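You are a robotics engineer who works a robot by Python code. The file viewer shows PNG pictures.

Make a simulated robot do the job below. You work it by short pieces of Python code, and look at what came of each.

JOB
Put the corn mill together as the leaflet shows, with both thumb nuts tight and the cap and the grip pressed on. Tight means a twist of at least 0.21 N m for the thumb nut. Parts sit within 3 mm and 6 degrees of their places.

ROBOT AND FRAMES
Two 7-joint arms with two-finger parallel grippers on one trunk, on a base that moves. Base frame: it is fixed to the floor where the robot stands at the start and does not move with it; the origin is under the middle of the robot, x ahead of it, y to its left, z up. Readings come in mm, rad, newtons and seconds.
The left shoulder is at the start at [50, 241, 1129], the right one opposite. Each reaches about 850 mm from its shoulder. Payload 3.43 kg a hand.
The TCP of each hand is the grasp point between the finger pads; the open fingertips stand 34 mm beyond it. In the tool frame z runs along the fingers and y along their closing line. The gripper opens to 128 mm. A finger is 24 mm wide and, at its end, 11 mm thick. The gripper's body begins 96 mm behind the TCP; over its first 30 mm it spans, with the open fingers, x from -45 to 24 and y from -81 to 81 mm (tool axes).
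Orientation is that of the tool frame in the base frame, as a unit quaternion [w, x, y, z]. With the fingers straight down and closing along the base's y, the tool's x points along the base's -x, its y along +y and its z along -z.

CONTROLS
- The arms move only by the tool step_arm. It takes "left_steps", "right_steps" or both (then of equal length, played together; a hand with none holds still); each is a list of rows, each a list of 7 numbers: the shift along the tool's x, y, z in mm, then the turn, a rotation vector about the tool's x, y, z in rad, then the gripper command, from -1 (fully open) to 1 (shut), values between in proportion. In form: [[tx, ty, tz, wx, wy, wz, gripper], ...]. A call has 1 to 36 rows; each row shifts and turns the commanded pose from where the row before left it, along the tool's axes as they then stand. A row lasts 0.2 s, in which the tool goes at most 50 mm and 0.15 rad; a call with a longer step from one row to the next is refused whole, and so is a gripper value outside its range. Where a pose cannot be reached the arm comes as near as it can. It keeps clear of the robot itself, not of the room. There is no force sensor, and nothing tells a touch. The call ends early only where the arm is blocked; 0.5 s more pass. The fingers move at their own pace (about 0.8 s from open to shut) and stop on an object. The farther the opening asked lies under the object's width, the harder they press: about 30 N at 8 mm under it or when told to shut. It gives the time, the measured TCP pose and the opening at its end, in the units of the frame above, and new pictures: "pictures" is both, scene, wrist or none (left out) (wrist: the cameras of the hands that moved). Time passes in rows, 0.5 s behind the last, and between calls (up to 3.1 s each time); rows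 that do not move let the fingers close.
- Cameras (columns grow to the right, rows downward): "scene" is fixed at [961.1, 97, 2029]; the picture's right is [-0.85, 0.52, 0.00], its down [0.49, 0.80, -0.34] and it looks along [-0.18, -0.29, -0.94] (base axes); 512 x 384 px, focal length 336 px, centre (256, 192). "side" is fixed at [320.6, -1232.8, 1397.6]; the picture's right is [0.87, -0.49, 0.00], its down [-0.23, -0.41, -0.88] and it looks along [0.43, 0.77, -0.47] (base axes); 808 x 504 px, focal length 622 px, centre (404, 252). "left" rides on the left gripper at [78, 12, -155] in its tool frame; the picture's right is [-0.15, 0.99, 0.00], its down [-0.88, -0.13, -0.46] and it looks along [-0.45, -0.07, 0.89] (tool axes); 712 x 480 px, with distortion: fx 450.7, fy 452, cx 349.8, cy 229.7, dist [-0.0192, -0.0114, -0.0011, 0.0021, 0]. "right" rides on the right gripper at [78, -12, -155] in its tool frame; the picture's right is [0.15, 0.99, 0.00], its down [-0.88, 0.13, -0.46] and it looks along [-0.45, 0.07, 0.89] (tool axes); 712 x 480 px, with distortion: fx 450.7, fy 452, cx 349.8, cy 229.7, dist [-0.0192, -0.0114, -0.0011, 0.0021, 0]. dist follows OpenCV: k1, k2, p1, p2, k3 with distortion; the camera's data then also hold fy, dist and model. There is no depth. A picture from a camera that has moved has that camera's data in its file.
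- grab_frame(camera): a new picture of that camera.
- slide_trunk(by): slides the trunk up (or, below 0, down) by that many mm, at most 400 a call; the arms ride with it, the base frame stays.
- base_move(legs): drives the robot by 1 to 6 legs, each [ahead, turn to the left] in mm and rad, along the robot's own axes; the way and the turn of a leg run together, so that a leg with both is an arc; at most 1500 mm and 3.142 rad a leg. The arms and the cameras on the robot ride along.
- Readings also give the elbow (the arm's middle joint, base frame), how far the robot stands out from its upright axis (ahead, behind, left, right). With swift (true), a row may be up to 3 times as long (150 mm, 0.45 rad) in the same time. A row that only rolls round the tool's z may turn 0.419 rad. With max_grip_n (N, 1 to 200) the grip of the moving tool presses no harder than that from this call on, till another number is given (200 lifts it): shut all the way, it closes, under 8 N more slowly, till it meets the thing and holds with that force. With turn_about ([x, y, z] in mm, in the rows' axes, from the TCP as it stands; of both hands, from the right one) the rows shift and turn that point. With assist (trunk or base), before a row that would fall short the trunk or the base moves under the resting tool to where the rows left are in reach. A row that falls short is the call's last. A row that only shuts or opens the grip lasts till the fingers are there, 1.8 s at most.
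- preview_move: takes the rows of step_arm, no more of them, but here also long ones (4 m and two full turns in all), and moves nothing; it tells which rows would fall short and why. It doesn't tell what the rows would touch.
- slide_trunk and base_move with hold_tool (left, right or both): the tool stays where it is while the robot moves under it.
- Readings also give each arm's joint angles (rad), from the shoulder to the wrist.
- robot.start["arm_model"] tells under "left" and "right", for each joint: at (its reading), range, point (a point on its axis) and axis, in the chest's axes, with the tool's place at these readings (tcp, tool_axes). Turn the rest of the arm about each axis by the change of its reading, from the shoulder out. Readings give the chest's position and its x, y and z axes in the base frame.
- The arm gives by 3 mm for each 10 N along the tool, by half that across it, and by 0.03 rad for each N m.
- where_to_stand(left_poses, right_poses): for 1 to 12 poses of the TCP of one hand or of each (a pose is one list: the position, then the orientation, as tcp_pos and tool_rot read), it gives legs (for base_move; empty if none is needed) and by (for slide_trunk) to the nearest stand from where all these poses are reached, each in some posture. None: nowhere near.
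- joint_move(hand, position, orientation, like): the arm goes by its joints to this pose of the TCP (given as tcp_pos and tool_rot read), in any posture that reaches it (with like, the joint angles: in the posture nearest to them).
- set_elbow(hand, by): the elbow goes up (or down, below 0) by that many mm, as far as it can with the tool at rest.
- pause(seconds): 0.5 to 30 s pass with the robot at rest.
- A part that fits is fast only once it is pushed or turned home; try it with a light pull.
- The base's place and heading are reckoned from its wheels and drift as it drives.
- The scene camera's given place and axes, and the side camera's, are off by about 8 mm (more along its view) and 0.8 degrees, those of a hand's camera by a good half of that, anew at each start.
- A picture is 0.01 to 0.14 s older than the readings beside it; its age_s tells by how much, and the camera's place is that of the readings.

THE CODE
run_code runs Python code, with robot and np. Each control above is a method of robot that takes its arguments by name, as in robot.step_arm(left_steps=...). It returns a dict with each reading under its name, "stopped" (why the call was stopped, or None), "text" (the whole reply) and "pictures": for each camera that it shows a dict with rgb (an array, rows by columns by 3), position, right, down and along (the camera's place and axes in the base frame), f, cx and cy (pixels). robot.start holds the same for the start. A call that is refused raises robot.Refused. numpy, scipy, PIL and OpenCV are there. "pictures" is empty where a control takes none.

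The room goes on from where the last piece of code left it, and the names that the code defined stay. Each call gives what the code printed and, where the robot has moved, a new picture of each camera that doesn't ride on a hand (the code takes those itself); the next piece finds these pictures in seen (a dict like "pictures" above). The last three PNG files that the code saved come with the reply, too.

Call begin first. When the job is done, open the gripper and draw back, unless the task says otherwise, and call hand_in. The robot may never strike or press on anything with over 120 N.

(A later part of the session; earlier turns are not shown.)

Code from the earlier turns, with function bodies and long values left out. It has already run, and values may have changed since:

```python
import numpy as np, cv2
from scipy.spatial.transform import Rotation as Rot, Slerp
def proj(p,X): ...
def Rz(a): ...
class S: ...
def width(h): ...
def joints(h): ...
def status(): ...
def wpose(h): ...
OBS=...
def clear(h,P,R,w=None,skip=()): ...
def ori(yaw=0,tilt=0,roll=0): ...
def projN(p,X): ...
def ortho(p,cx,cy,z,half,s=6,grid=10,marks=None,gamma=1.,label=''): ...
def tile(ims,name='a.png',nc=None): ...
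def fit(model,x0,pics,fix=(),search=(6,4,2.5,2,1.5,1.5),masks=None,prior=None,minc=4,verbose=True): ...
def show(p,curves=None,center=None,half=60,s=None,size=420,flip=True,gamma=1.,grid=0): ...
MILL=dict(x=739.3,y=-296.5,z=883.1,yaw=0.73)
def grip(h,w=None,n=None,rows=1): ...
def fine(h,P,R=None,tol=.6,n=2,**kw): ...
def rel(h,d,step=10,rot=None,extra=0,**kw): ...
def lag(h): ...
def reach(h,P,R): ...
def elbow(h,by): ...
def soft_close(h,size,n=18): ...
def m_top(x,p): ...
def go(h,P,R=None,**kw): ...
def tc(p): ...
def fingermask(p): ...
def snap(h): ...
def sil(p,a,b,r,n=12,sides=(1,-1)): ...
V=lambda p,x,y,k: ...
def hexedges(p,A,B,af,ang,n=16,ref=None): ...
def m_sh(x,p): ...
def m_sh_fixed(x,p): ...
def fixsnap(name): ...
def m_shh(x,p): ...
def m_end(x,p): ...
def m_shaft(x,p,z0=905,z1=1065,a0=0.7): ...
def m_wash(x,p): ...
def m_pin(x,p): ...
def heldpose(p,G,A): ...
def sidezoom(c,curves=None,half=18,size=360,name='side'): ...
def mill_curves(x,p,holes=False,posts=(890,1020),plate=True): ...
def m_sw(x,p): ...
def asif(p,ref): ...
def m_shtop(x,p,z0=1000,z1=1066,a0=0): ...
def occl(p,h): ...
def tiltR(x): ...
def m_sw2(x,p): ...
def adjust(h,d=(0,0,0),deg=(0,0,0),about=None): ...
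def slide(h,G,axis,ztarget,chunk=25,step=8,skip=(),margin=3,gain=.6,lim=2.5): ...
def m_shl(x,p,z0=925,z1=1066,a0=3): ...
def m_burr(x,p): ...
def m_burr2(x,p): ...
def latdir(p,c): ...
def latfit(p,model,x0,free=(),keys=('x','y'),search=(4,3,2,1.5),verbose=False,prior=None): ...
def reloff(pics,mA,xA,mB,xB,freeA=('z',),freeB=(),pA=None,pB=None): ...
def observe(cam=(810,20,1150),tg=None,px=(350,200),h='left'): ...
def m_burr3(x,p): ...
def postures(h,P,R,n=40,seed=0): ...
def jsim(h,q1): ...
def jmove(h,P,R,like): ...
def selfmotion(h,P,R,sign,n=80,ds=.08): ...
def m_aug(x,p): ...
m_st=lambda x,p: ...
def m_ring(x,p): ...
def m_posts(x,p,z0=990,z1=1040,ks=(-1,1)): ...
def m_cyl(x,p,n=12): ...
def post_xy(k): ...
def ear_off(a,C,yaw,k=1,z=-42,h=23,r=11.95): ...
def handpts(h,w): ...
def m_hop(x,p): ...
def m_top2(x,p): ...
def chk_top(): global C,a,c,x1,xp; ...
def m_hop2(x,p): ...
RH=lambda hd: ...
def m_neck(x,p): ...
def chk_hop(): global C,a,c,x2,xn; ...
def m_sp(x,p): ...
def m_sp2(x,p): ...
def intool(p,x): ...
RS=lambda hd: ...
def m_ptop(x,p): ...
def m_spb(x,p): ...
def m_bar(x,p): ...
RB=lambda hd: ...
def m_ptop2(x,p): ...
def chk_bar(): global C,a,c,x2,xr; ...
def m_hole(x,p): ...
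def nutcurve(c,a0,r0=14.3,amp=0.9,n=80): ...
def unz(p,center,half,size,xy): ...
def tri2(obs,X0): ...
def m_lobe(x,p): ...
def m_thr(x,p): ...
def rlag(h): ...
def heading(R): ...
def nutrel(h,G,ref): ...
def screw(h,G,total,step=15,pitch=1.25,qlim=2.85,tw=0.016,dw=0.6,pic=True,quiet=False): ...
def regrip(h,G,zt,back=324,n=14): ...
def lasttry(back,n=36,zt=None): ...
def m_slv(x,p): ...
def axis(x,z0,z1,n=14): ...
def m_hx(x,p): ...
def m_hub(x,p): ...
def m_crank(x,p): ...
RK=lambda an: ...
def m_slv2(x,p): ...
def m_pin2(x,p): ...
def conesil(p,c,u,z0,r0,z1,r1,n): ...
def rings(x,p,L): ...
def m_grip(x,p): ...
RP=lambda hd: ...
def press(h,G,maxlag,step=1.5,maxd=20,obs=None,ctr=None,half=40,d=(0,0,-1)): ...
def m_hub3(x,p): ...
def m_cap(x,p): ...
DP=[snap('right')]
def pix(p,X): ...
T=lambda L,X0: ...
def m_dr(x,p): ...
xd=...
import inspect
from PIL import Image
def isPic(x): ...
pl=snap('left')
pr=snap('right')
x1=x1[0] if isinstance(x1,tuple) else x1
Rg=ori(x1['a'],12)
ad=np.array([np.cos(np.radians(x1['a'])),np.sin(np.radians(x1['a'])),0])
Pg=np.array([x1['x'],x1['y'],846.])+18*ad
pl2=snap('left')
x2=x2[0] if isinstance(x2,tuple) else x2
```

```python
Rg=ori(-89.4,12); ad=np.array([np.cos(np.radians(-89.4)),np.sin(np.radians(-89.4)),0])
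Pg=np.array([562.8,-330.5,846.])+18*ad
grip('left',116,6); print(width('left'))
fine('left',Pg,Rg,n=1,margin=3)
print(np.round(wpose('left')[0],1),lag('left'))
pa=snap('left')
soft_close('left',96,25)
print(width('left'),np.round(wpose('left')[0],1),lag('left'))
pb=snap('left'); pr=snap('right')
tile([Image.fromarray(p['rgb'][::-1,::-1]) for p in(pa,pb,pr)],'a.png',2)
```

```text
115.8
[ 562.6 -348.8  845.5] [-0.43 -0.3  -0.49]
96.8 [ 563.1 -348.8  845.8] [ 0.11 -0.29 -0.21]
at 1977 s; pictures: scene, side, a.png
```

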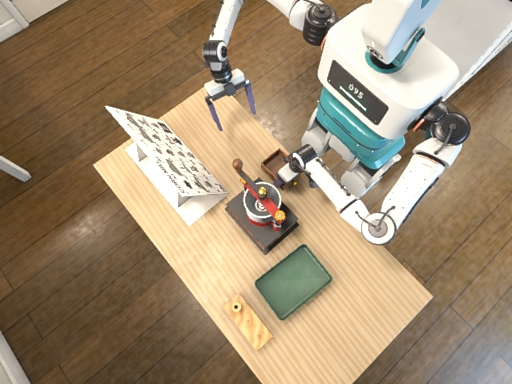

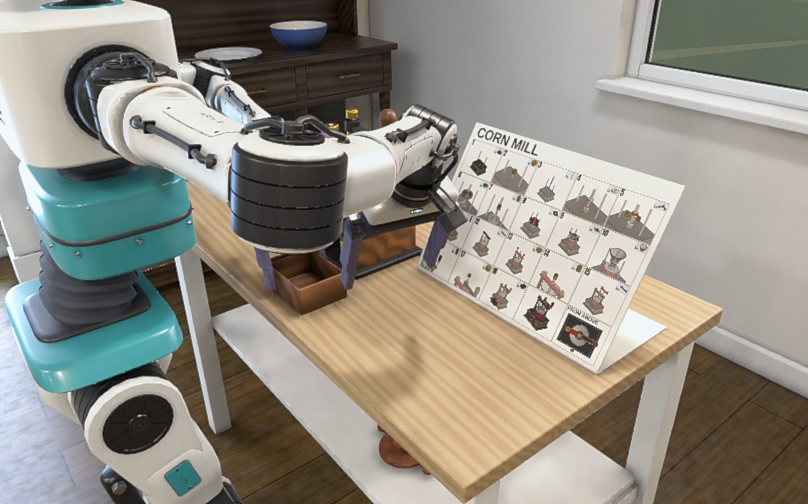

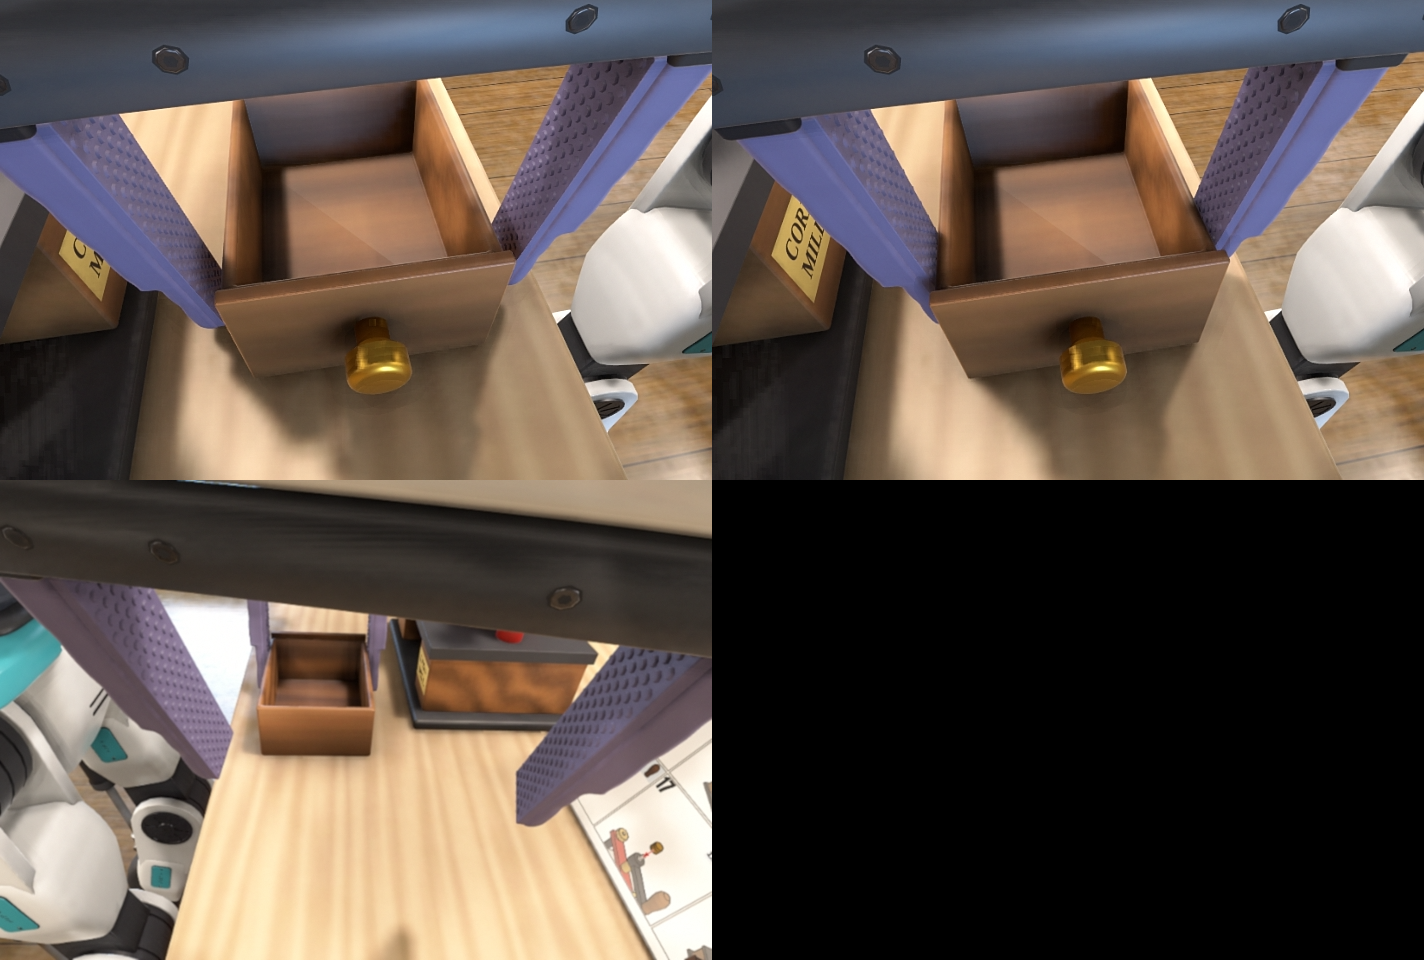

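```python
grip('left',None,30); print(width('left'))
pb=snap('left'); P0,R0=wpose('left')
Gd=R0.T@(np.array([562.8,-330.5,801.3])-P0); Rd=R0.T@Rz(np.radians(-89.4))   # drawer frame in tool
print(Gd)
rel('left',(0,0,20),5)
pc=snap('left'); print(width('left'),lag('left'))
A=Image.fromarray(pb['rgb'][::-1,::-1]).crop((180,60,560,420)).resize((760,720)); B=Image.fromarray(pc['rgb'][::-1,::-1]).crop((180,60,560,420)).resize((760,720))
tile([A,B],'a.png',2)
import cv2
for box in[(330,310,430,400),(240,150,440,200),(220,240,520,310)]:
    a=pb['rgb'][::-1,::-1][box[1]:box[3],box[0]:box[2]].mean(2); b=pc['rgb'][::-1,::-1][box[1]:box[3],box[0]:box[2]].mean(2)
    print(cv2.phaseCorrelate(a,b))
```

```text
96.8
[27.06 -0.23 39.71]
96.8 [-0.59 -0.33 -1.32]
((-0.028169131234882627, 0.14328733904983437), 0.8179688211118645)
((0.14723027780627262, 0.02424271024389313), 0.9118548252623181)
((0.0647814863634153, -0.030738366285753216), 0.7472543097270777)
at 1978 s; pictures: scene, side, a.png
```

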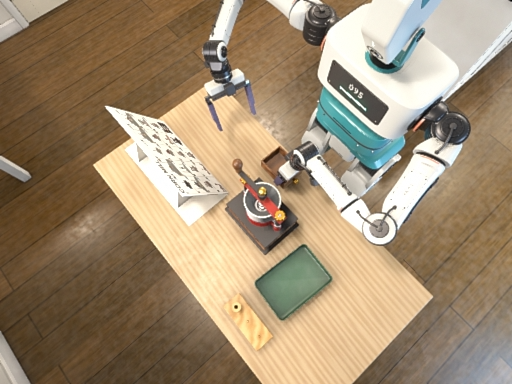

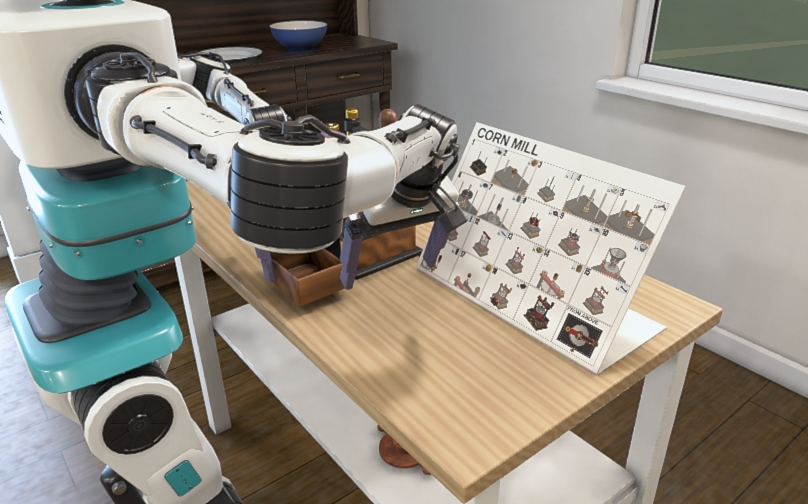

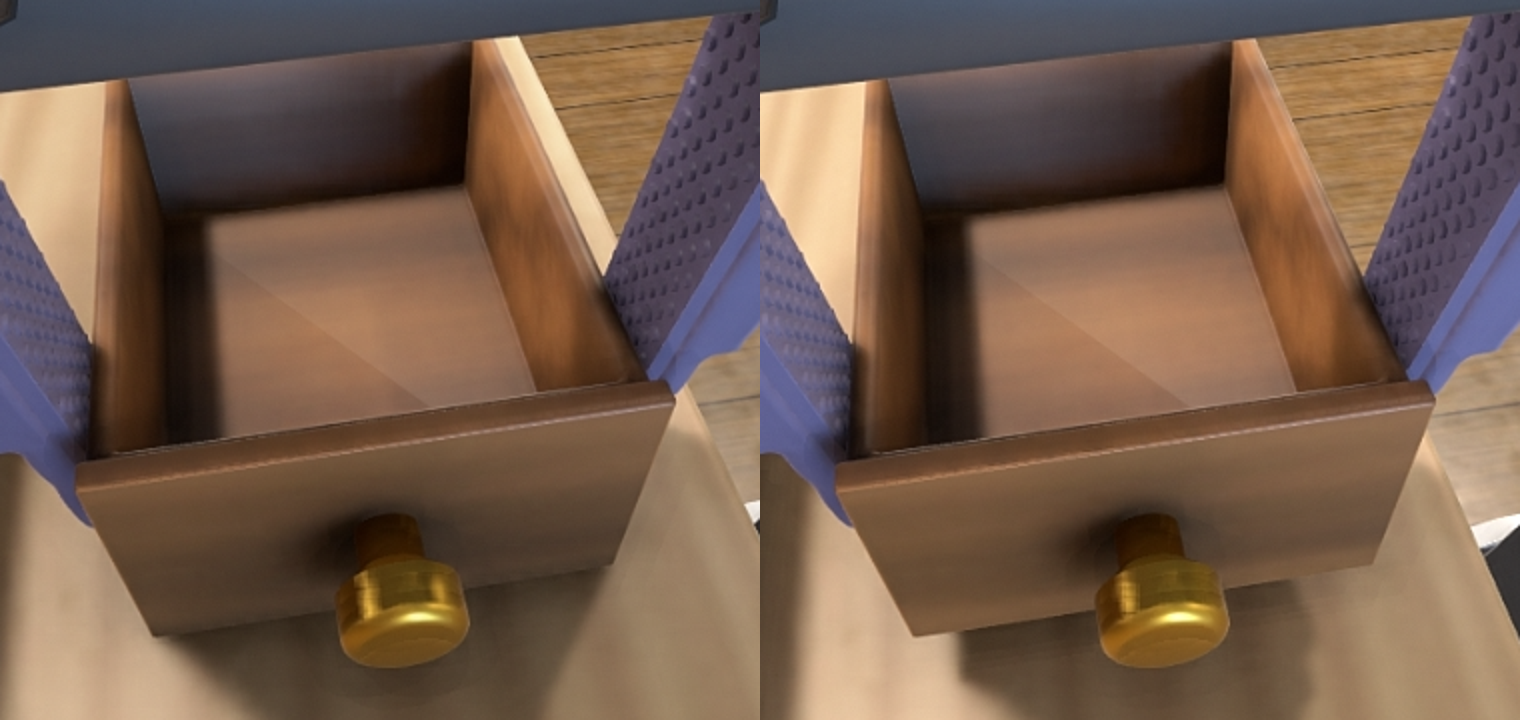

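```python
def drpose(u,z,dv=0,a=0.73):
    R=Rz(np.radians(a))@Rd.T
    c=np.array([u,-296.5+(u-739.3)*np.tan(np.radians(0.73))+dv,z])
    return c-R@Gd,R
P1,R1=drpose(512,821)
print(P1,reach('left',P1,R1))
go('left',(530,-310,P1[2]),wpose('left')[1],step=20)
for a in(-60,-30,0.73):
    P,R=drpose(512,821,a=a); go('left',P1,R,step=20)
    print(np.round(wpose('left')[0],1),joints('left'),width('left'))
pl=snap('left')
go('right',(600,-520,900),ori(88,45))
pr=snap('right')
tile([Image.fromarray(p['rgb'][::-1,::-1]).resize((997,672)) for p in(pl,pr)],'a.png',2)
```

```text
[ 530.29 -299.06  865.43] every row is in reach
[ 530.  -300.   865.9] [ 1.14  0.42 -1.67  2.21  0.94 -1.44  0.77] 96.8
[ 531.5 -299.1  865.1] [ 1.06  0.36 -1.62  2.21  0.85 -1.61  1.3 ] 96.8
[ 529.7 -298.5  866.3] [ 0.98  0.26 -1.58  2.16  0.8  -1.81  1.82] 96.8
at 1985 s; pictures: scene, side, a.png
```

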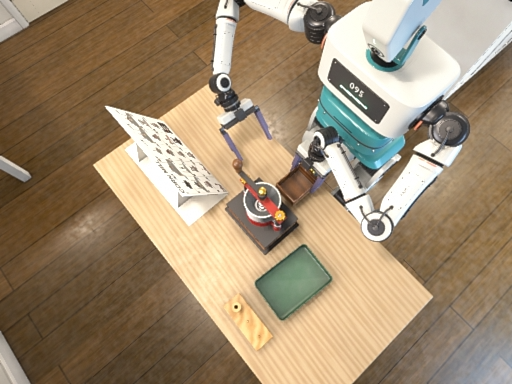

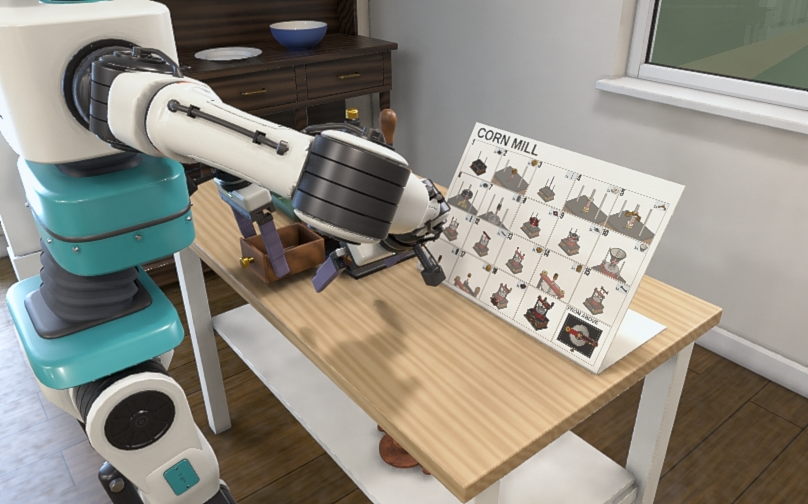

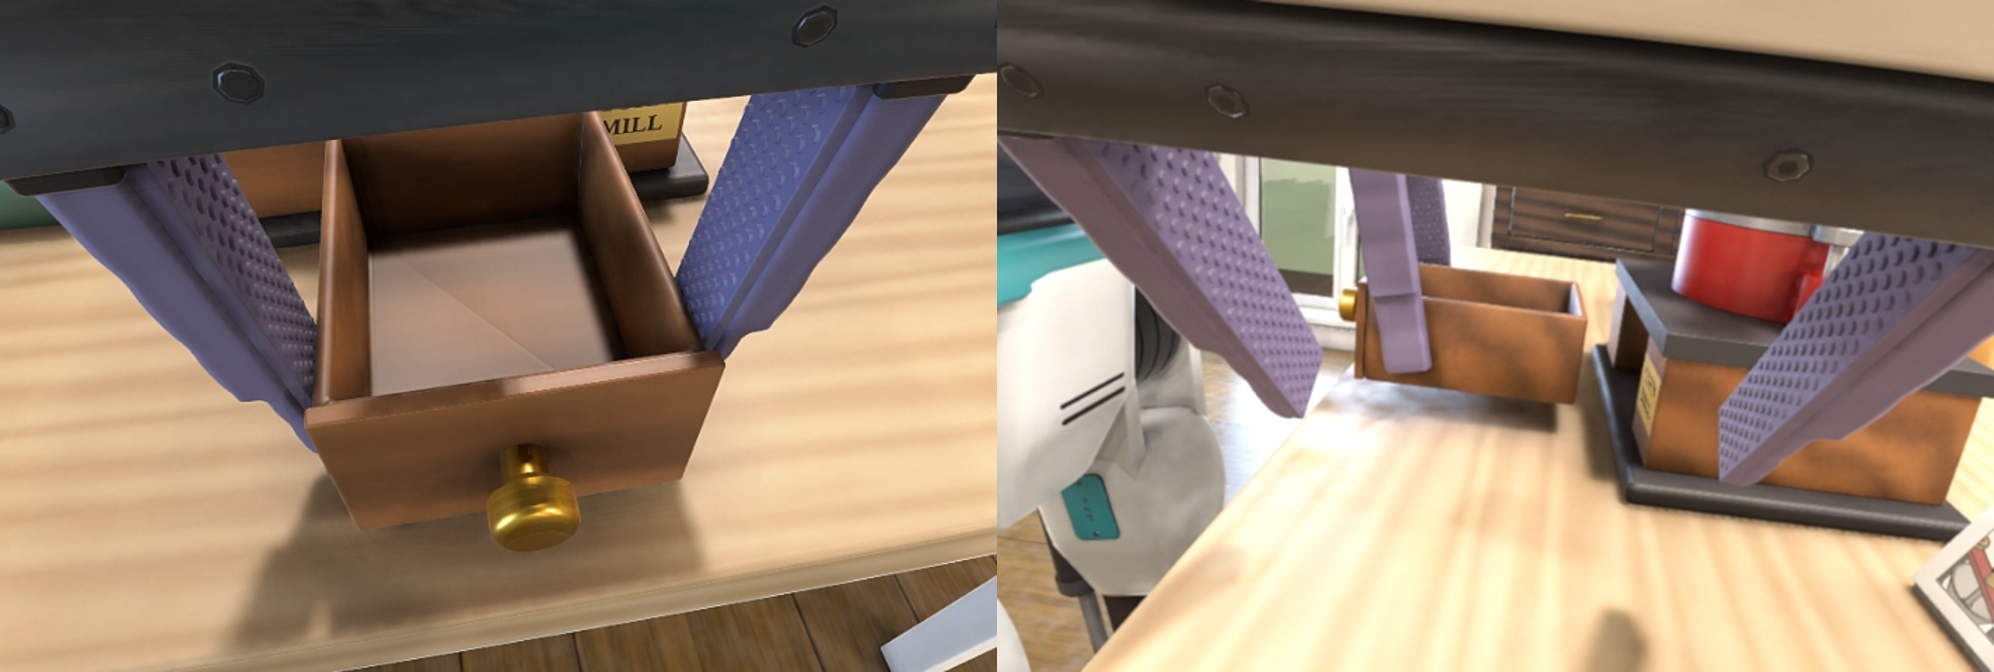

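```python
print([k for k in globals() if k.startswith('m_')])
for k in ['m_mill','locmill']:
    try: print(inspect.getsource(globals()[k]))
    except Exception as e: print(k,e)
P,R=drpose(531,816)
go('left',drpose(512,817)[0],R,step=10)
fine('left',P,R,n=1,margin=3)
P_,R_=wpose('left'); print(np.round(P_+R_@Gd,1),np.round(Rot.from_matrix(R_@Rd).as_euler('zyx',degrees=True),2))
pl=snap('left'); pr=snap('right')
tile([Image.fromarray(p['rgb'][::-1,::-1]).resize((997,672)) for p in(pl,pr)],'a.png',2)
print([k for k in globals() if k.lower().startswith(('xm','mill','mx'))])
```

```text
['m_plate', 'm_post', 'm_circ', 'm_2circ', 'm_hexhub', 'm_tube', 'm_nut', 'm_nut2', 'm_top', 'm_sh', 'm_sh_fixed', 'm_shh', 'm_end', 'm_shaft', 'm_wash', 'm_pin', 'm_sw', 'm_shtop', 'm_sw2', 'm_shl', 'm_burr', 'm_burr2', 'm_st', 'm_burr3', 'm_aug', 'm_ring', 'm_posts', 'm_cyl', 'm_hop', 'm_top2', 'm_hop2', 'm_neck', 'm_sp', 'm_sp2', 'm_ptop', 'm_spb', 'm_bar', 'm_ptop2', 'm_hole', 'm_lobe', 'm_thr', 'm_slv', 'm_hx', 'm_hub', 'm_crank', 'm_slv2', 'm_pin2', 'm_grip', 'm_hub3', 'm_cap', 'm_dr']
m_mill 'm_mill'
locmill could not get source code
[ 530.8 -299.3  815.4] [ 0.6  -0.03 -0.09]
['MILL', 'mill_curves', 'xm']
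at 1987 s; pictures: scene, side, a.png
```

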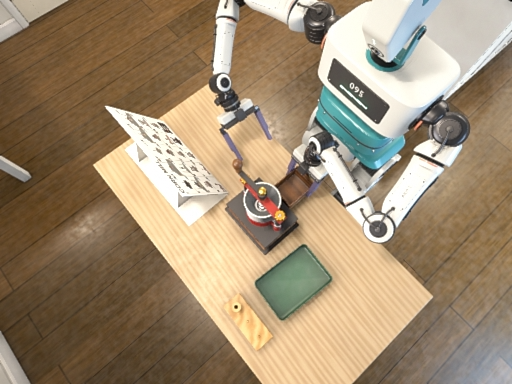

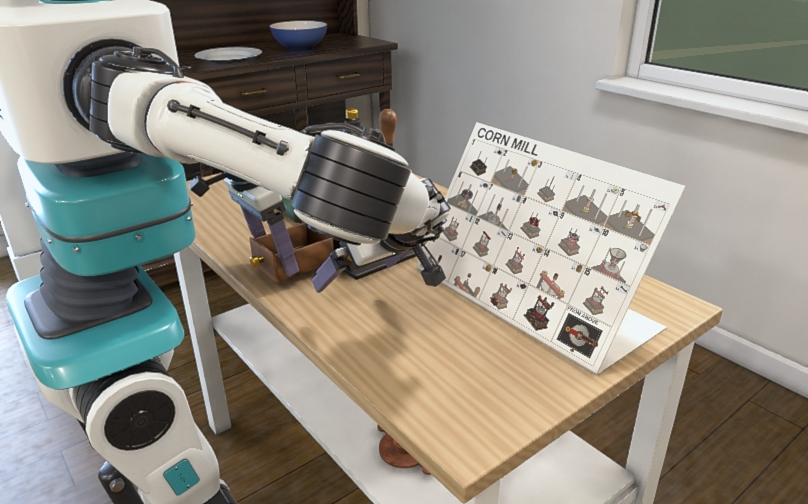

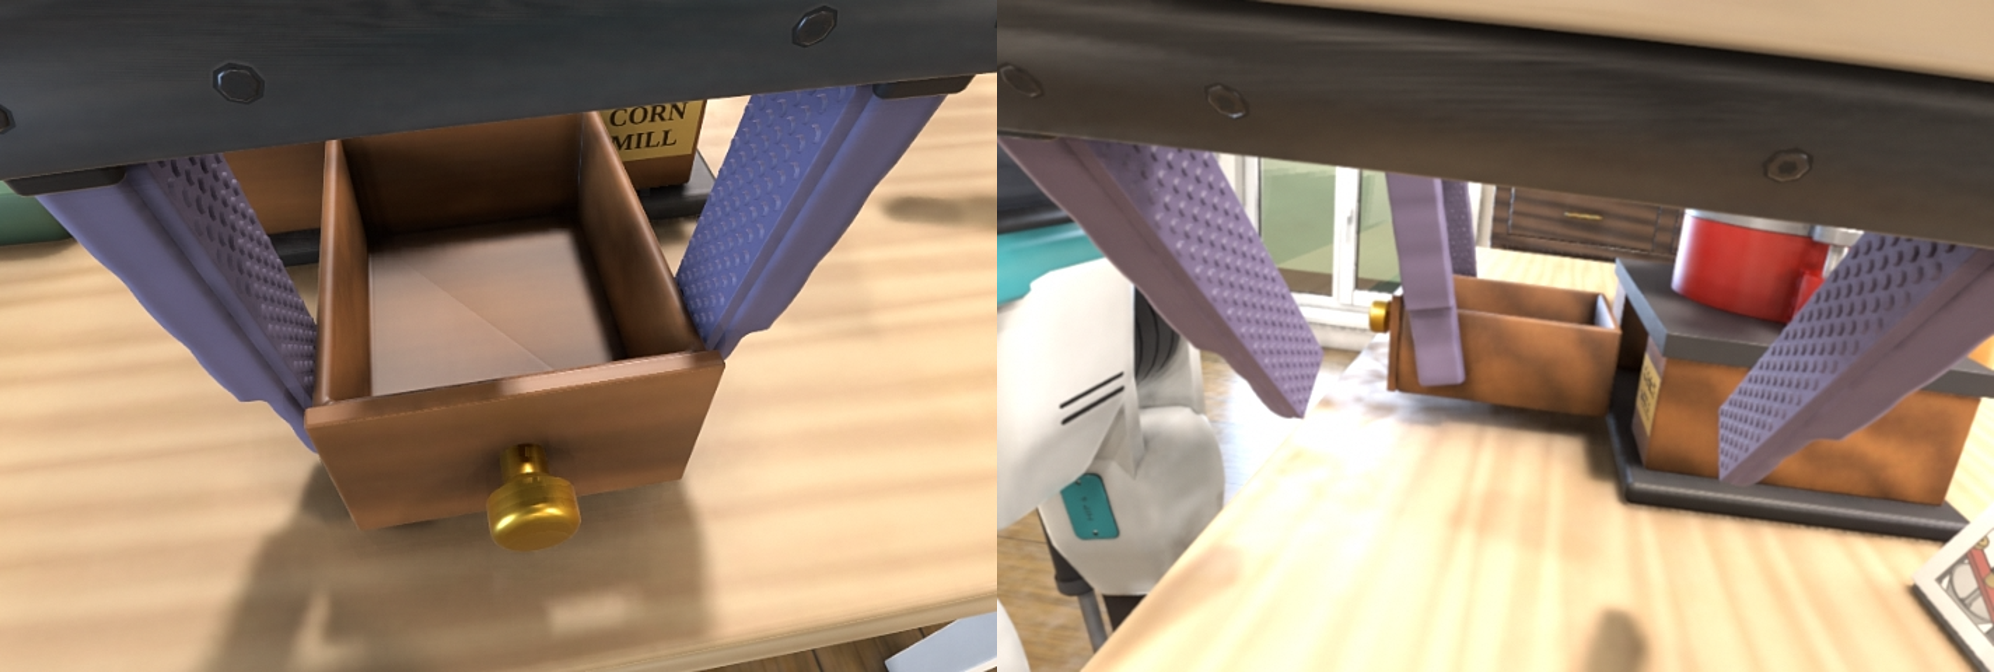

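```python
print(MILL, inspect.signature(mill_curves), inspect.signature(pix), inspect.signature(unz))
from PIL import ImageDraw
MC=np.array([739.3,-296.5,0]); MR=Rz(np.radians(0.73))
def Mw(a,b,z): return MC+MR@np.array([a,b,z],float)
def front(p,a=-73,s=7,b0=125,b1=-125,z0=795,z1=890,gamma=0.8,marks=()):
    bs=np.arange(b0,b1,-1/s); zs=np.arange(z1,z0,-1/s)
    B,Z=np.meshgrid(bs,zs)
    pts=np.stack([np.full(B.size,a),B.ravel(),Z.ravel()],1)@MR.T+MC
    uv=np.array(pix(p,pts)).reshape(B.shape+(2,)).astype(np.float32)
    im=cv2.remap(p['rgb'],uv[...,0],uv[...,1],cv2.INTER_CUBIC)
    im=(255*(im/255.)**gamma).astype(np.uint8); im=Image.fromarray(im); d=ImageDraw.Draw(im)
    for b in range(int(b0//10*10),int(b1),-10):
        x=(b0-b)*s; d.line([(x,0),(x,12)],fill=(0,255,0)); d.text((x+2,12),str(b),fill=(0,255,0))
        for z in range(800,z1,10): y=(z1-z)*s; d.ellipse([x-1,y-1,x+1,y+1],fill=(0,255,0))
    for z in range(800,z1,10): d.text((2,(z1-z)*s),str(z),fill=(0,255,0))
    return im
tile([front(DP[1]),front(DP[2]),front(pl)],'a.png',1)
```

```text
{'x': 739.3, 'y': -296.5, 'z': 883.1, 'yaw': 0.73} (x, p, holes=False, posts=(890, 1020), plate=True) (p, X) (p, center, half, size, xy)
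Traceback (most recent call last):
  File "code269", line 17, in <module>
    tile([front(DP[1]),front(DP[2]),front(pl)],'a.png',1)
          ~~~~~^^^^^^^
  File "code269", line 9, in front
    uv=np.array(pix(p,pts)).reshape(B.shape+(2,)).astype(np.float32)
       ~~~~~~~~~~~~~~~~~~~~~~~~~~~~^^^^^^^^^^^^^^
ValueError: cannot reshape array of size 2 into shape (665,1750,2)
at 1987 s; pictures: none, as the robot has not moved
```

```python
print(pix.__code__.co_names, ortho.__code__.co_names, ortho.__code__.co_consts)
print(pl.keys())
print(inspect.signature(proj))
print(np.array(proj(pl,np.array([[666,-393,820],[666,-393,830.]]))), pix(pl,(666,-393,820)))
```

```text
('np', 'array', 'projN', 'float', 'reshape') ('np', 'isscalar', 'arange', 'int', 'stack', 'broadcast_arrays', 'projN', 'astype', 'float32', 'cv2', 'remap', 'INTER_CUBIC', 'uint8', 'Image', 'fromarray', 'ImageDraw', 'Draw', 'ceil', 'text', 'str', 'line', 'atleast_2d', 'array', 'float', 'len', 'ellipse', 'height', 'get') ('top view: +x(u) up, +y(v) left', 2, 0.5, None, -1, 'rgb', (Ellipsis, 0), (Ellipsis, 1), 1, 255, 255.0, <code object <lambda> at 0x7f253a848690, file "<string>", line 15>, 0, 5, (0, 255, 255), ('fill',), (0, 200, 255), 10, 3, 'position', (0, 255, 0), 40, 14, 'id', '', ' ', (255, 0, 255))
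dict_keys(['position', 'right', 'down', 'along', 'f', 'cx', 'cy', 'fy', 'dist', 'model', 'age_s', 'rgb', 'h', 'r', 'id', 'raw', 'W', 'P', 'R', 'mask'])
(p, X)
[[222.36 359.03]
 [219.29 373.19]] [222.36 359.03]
at 1987 s; pictures: none, as the robot has not moved
```

```python
def front(p,a=-73,s=7,b0=125,b1=-125,z0=795,z1=890,gamma=0.8,marks=()):
    bs=np.arange(b0,b1,-1/s); zs=np.arange(z1,z0,-1/s)
    B,Z=np.meshgrid(bs,zs)
    pts=np.stack([np.full(B.size,a),B.ravel(),Z.ravel()],1)@MR.T+MC
    uv=np.array(projN(p,pts)).reshape(B.shape+(2,)).astype(np.float32)
    im=cv2.remap(p['rgb'],uv[...,0],uv[...,1],cv2.INTER_CUBIC)
    im=(255*(im/255.)**gamma).astype(np.uint8); im=Image.fromarray(im); d=ImageDraw.Draw(im)
    for b in range(int(b0//10*10),int(b1),-10):
        x=(b0-b)*s; d.line([(x,0),(x,12)],fill=(0,255,0)); d.text((x+2,12),str(b),fill=(0,255,0))
        for z in range(800,z1,10): y=(z1-z)*s; d.ellipse([x-1,y-1,x+1,y+1],fill=(0,255,0))
    for z in range(800,z1,10): d.text((2,(z1-z)*s),str(z),fill=(0,255,0))
    return im
tile([front(DP[1]),front(DP[2]),front(pl)],'a.png',1)
print(DP[1]['position'],DP[2]['position'],pl['position'])
```

```text
[ 473.07 -365.51 1079.42] [ 455.75 -352.25 1011.98] [ 443.5  -288.4   987.61]
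at 1987 s; pictures: a.png
```

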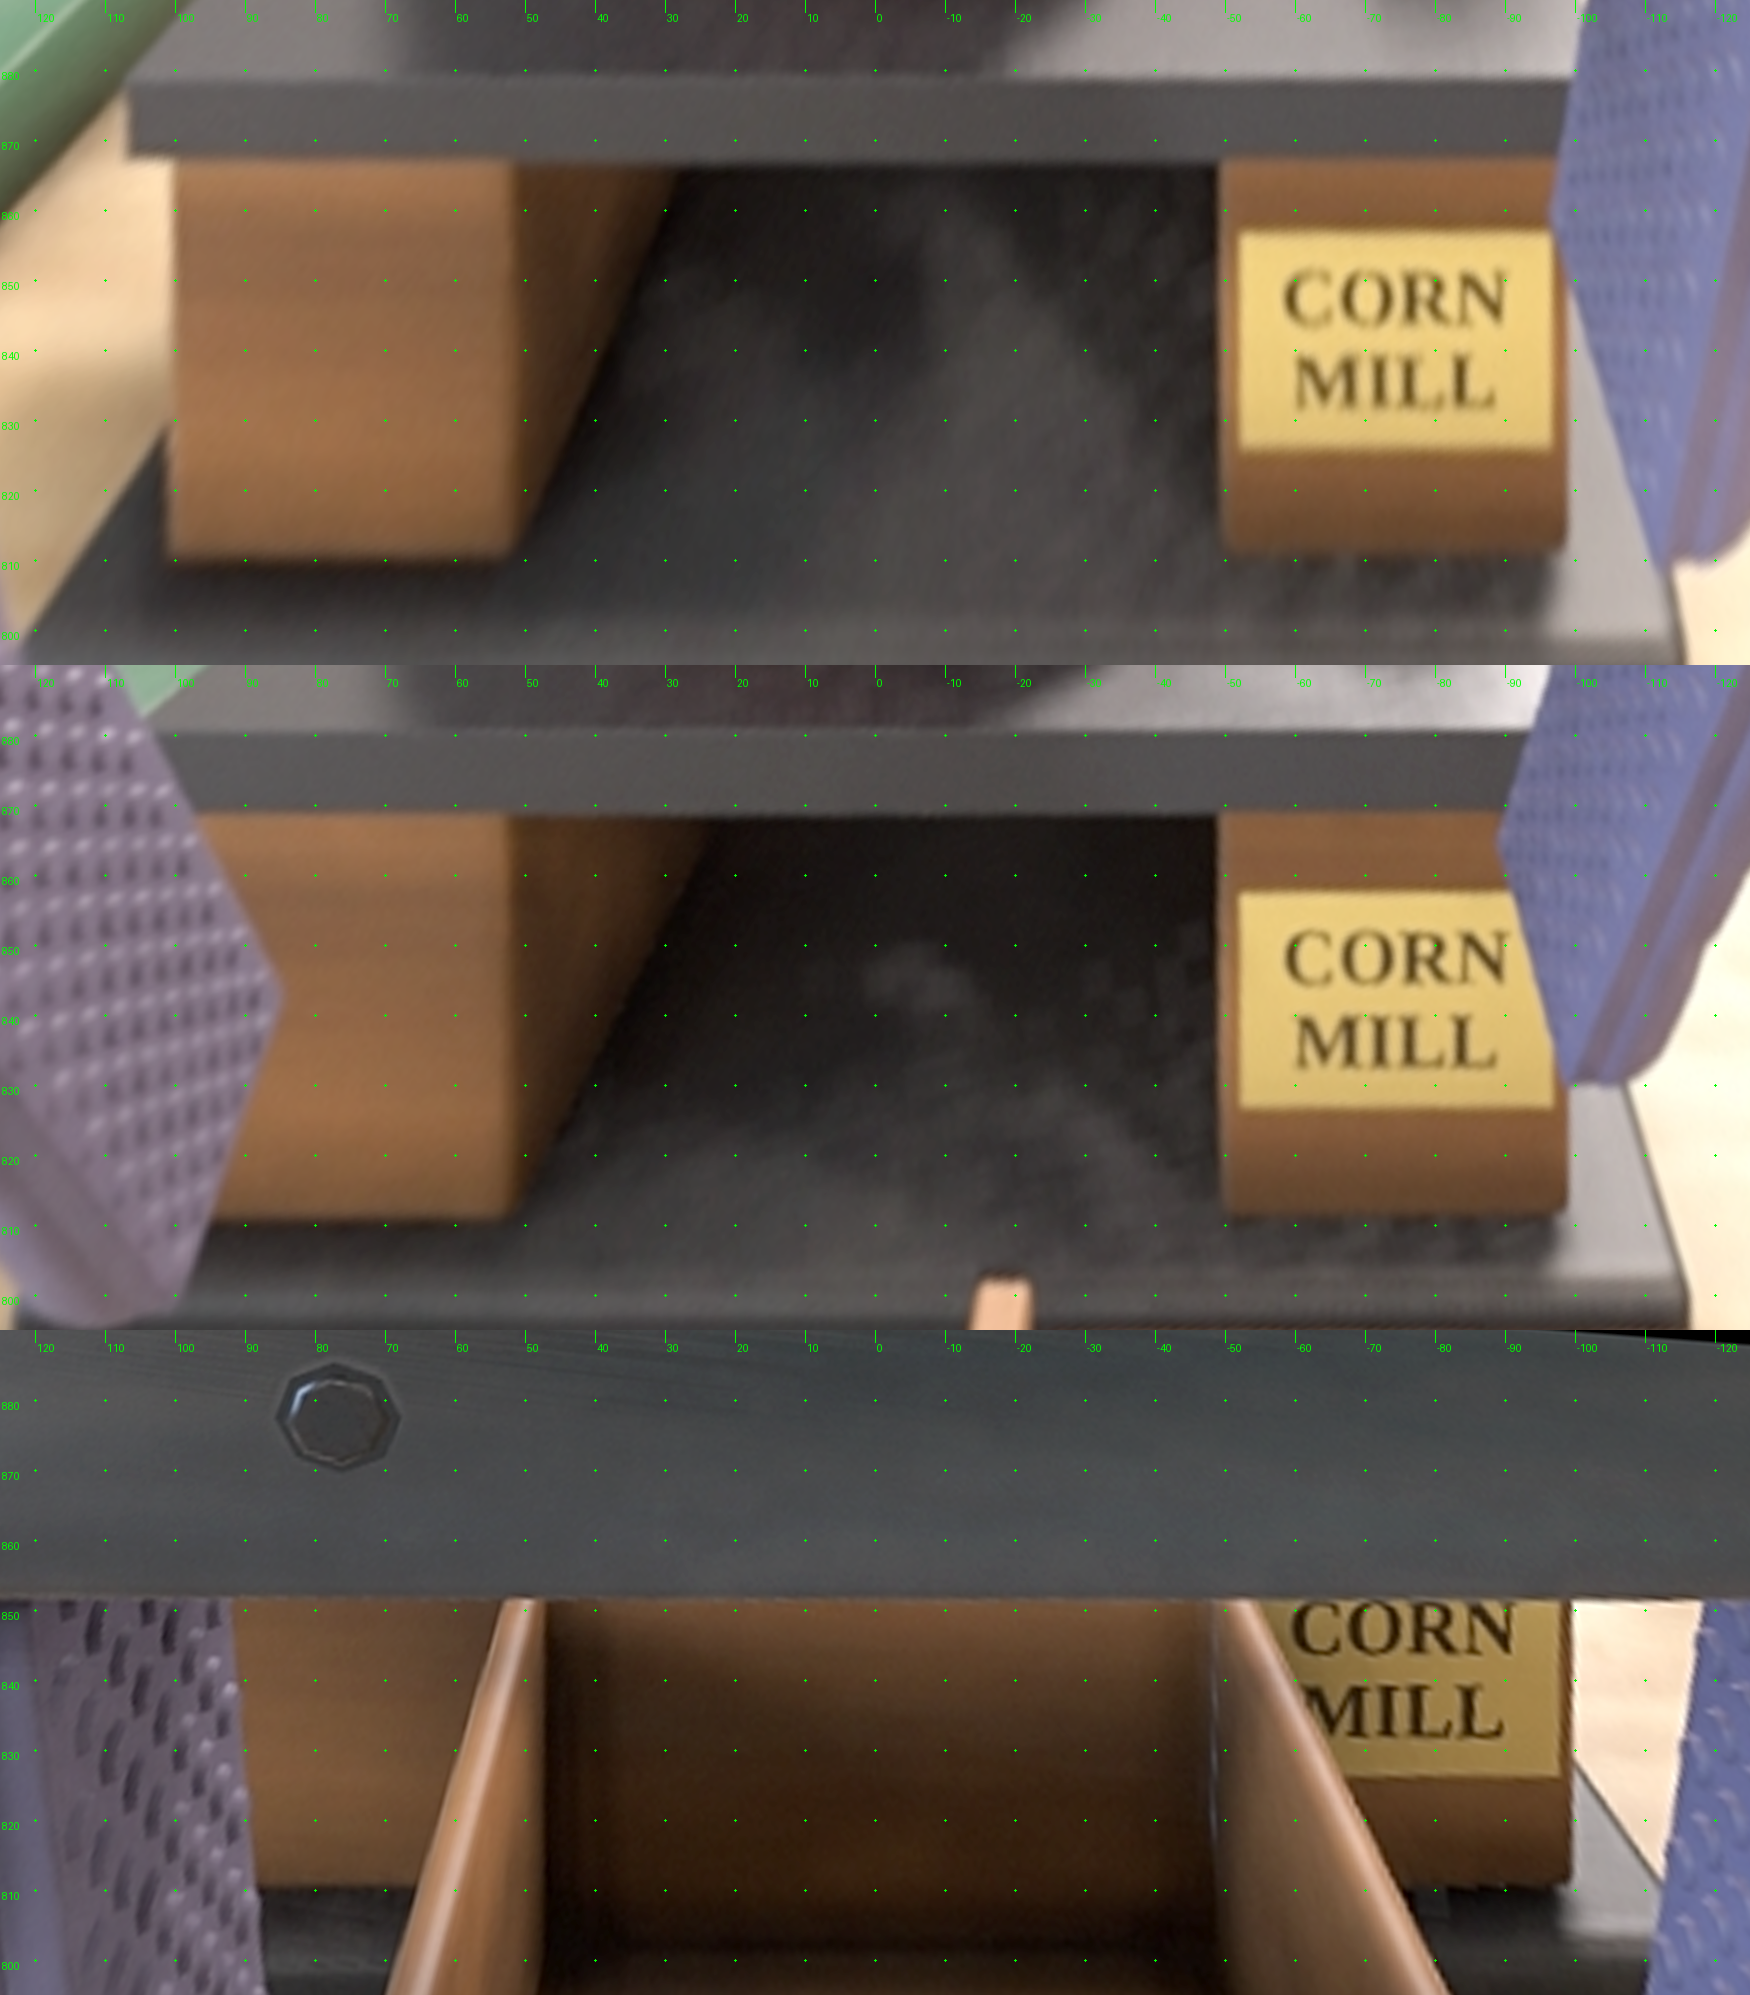

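```python
ax=MR@np.array([1,0,0.])
def drnow():
    P_,R_=wpose('left'); c=P_+R_@Gd; rear=c+R_@Rd@np.array([121,0,0]); 
    return np.round(MR.T@(c-MC),1),np.round(MR.T@(rear-MC),1),np.round(Rot.from_matrix(R_@Rd).as_euler('zyx',degrees=True),2)
print(drnow(),lag('left'))
rel('left',ax*8,4); print(drnow(),np.round(lag('left'),1))
for i in range(6):
    rel('left',ax*3,3); l=lag('left'); print(drnow(),np.round(l,1))
    if -l@ax>2.0: break
pl=snap('left'); pr=snap('right')
tile([Image.fromarray(p['rgb'][::-1,::-1]).resize((997,672)) for p in(pl,pr)],'a.png',2)
front(pl).save('b.png')
```

```text
(array([-208.5,   -0.2,  815.4]), array([-87.5,  -0.4, 815.5]), array([ 0.6 , -0.03, -0.09])) [-0.18 -0.14 -0.6 ]
(array([-200.3,    0.1,  816.1]), array([-79.3,   0.8, 816. ]), array([ 1.06,  0.04, -0.13])) [0.  0.3 0.1]
(array([-197.4,    0.3,  815. ]), array([-76.4,   1. , 814.9]), array([ 1.06,  0.07, -0.1 ])) [-0.1  0.5 -1. ]
(array([-194.5,   -1.1,  815.5]), array([-73.5,  -0.6, 815.5]), array([ 0.95,  0.02, -0.13])) [-0.1 -0.9 -0.5]
(array([-190.7,   -0.2,  815.2]), array([-69.7,   0.4, 815.2]), array([ 1.04, -0.01, -0.01])) [ 0.6 -0.1 -0.8]
(array([-188.1,    0.5,  815.1]), array([-67.1,   1.1, 815.1]), array([ 1.03, -0.02, -0.11])) [ 0.2  0.7 -0.9]
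(array([-184.3,   -1.1,  815.1]), array([-63.3,  -0.5, 815.1]), array([ 1.03, -0.03, -0.17])) [ 1.  -0.8 -0.9]
(array([-181.3,   -0.1,  814.7]), array([-60.3,   0.4, 814.7]), array([ 0.95, -0.02, -0.14])) [ 1.   0.1 -1.3]
at 1992 s; pictures: scene, side, a.png, b.png
```

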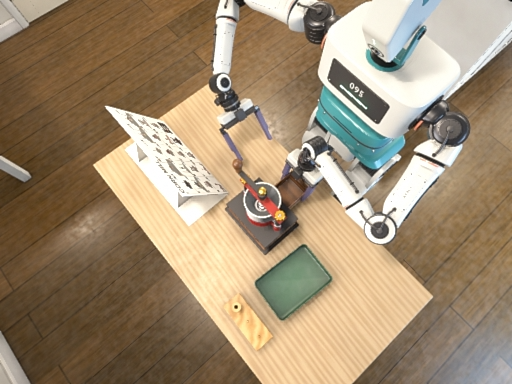

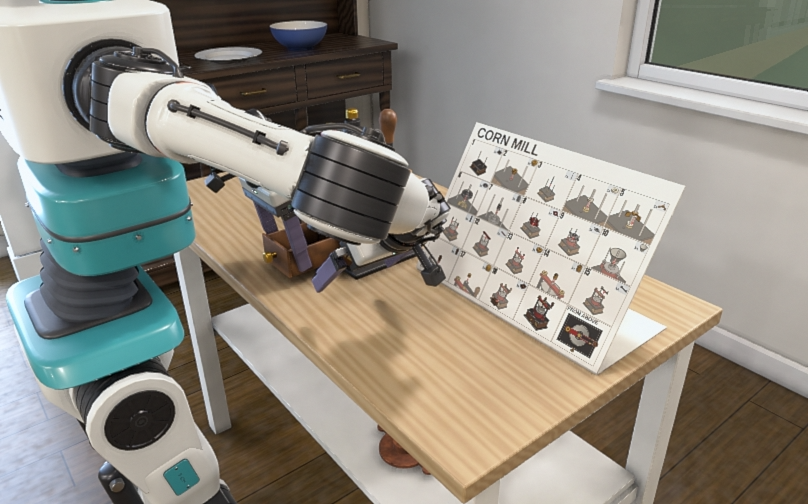

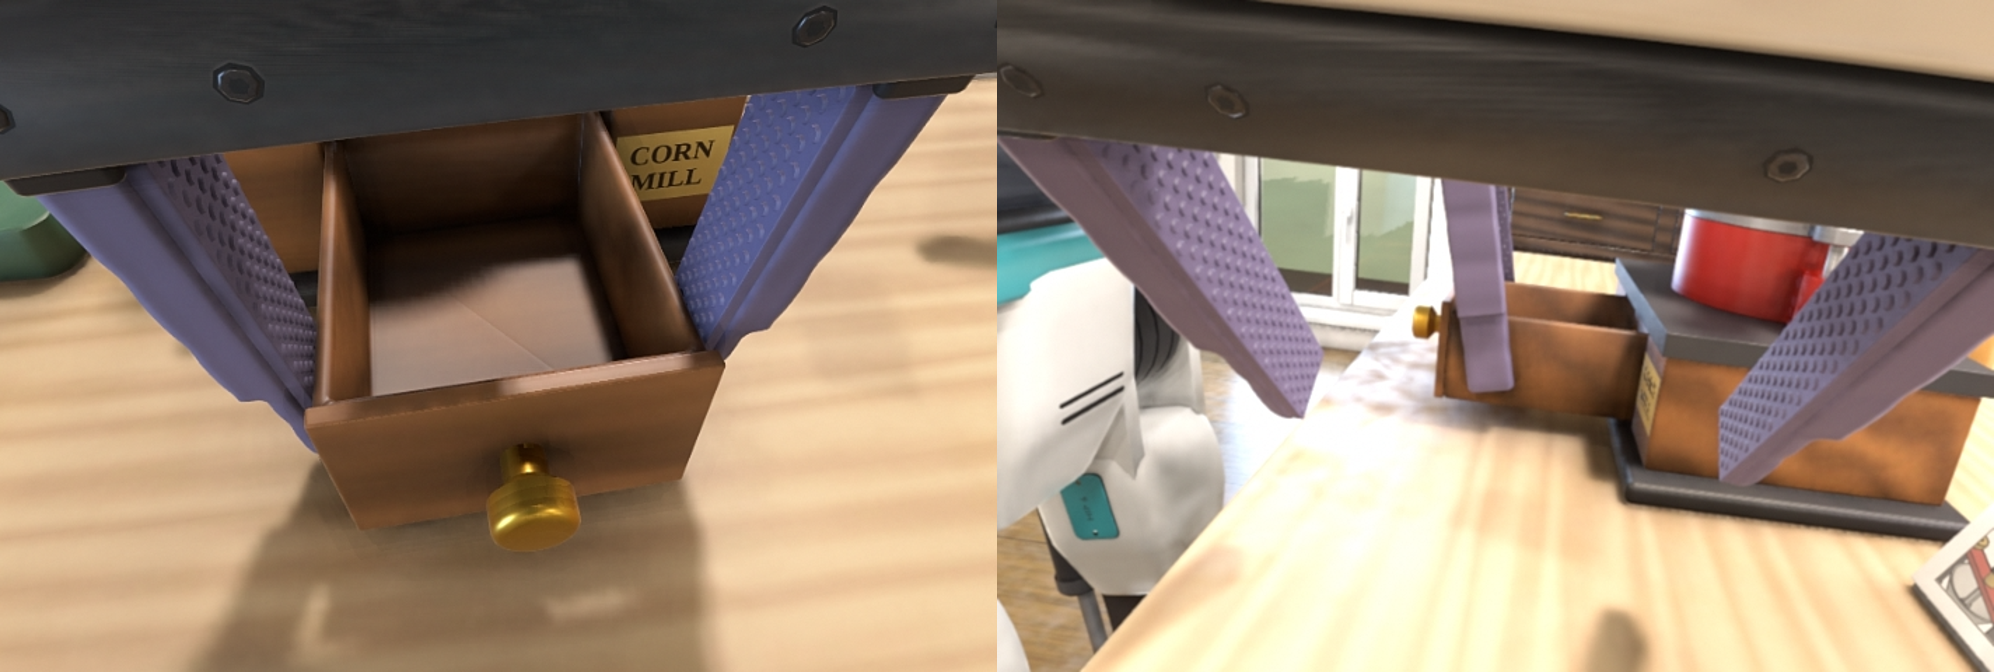

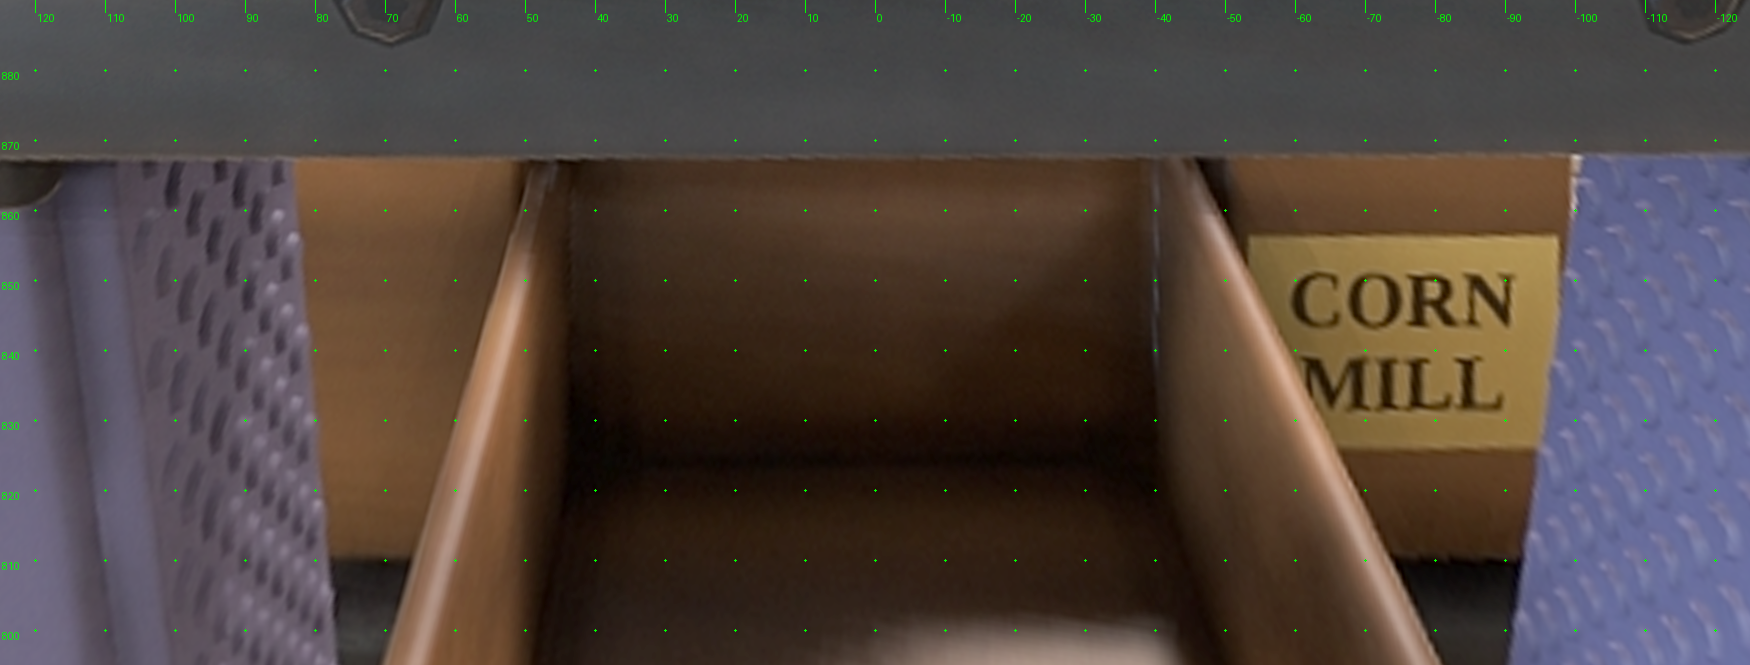

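```python
P,R=drpose(739.3-115,814.5); print(clear('left',P,R,97)[:4])
adjust('left',deg=(0,0,-0.25))
while drnow()[0][0]<-117:
    s=min(8,-115-drnow()[0][0])
    rel('left',ax*s,4); l=lag('left'); print(drnow(),np.round(l,1))
    if -l@ax>2.0: break
pl=snap('left'); pr=snap('right')
tile([Image.fromarray(p['rgb'][::-1,::-1]).resize((997,672)) for p in(pl,pr)],'a.png',2)
```

```text
[(-7.8, 'finger', 'mill'), (16.6, 'body', 'hop2'), (21.7, 'finger', 'table'), (30.7, 'body', 'washer')]
(array([-173.5,   -0.1,  815.6]), array([-52.5,  -0.8, 815.4]), array([ 0.42,  0.12, -0.17])) [ 0.9 -0.1 -0.4]
(array([-165.8,   -0.2,  816.6]), array([-44.8,  -0.7, 816.5]), array([ 0.48,  0.06, -0.2 ])) [ 0.5 -0.1  0.6]
(array([-157.8,   -0.2,  816. ]), array([-36.8,  -0.7, 815.8]), array([ 0.49,  0.12, -0.17])) [ 0.6 -0.1 -0. ]
(array([-149.3,   -0.1,  816. ]), array([-28.3,  -0.7, 815.9]), array([ 0.47,  0.07, -0.09])) [ 1.1 -0.1 -0. ]
(array([-141.5,    0.4,  816.1]), array([-20.6,  -0. , 815.9]), array([ 0.52,  0.09, -0.17])) [0.8 0.5 0.1]
(array([-134.7,    0.4,  814.9]), array([-13.7,  -0.4, 814.7]), array([ 0.38,  0.09, -0.14])) [-0.3  0.4 -1.2]
(array([-125.7,    0.6,  816.3]), array([ -4.7,   0. , 816.2]), array([ 0.47,  0.06, -0.18])) [0.6 0.6 0.3]
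(array([-117.7,   -0.5,  816.2]), array([  3.3,  -1.1, 816.2]), array([ 0.47,  0.01, -0.22])) [ 0.6 -0.4  0.2]
(array([-115.6,   -0.3,  815.4]), array([  5.4,  -1.1, 815.2]), array([ 0.38,  0.09, -0.15])) [ 0.1 -0.3 -0.6]
at 1999 s; pictures: scene, side, a.png
```

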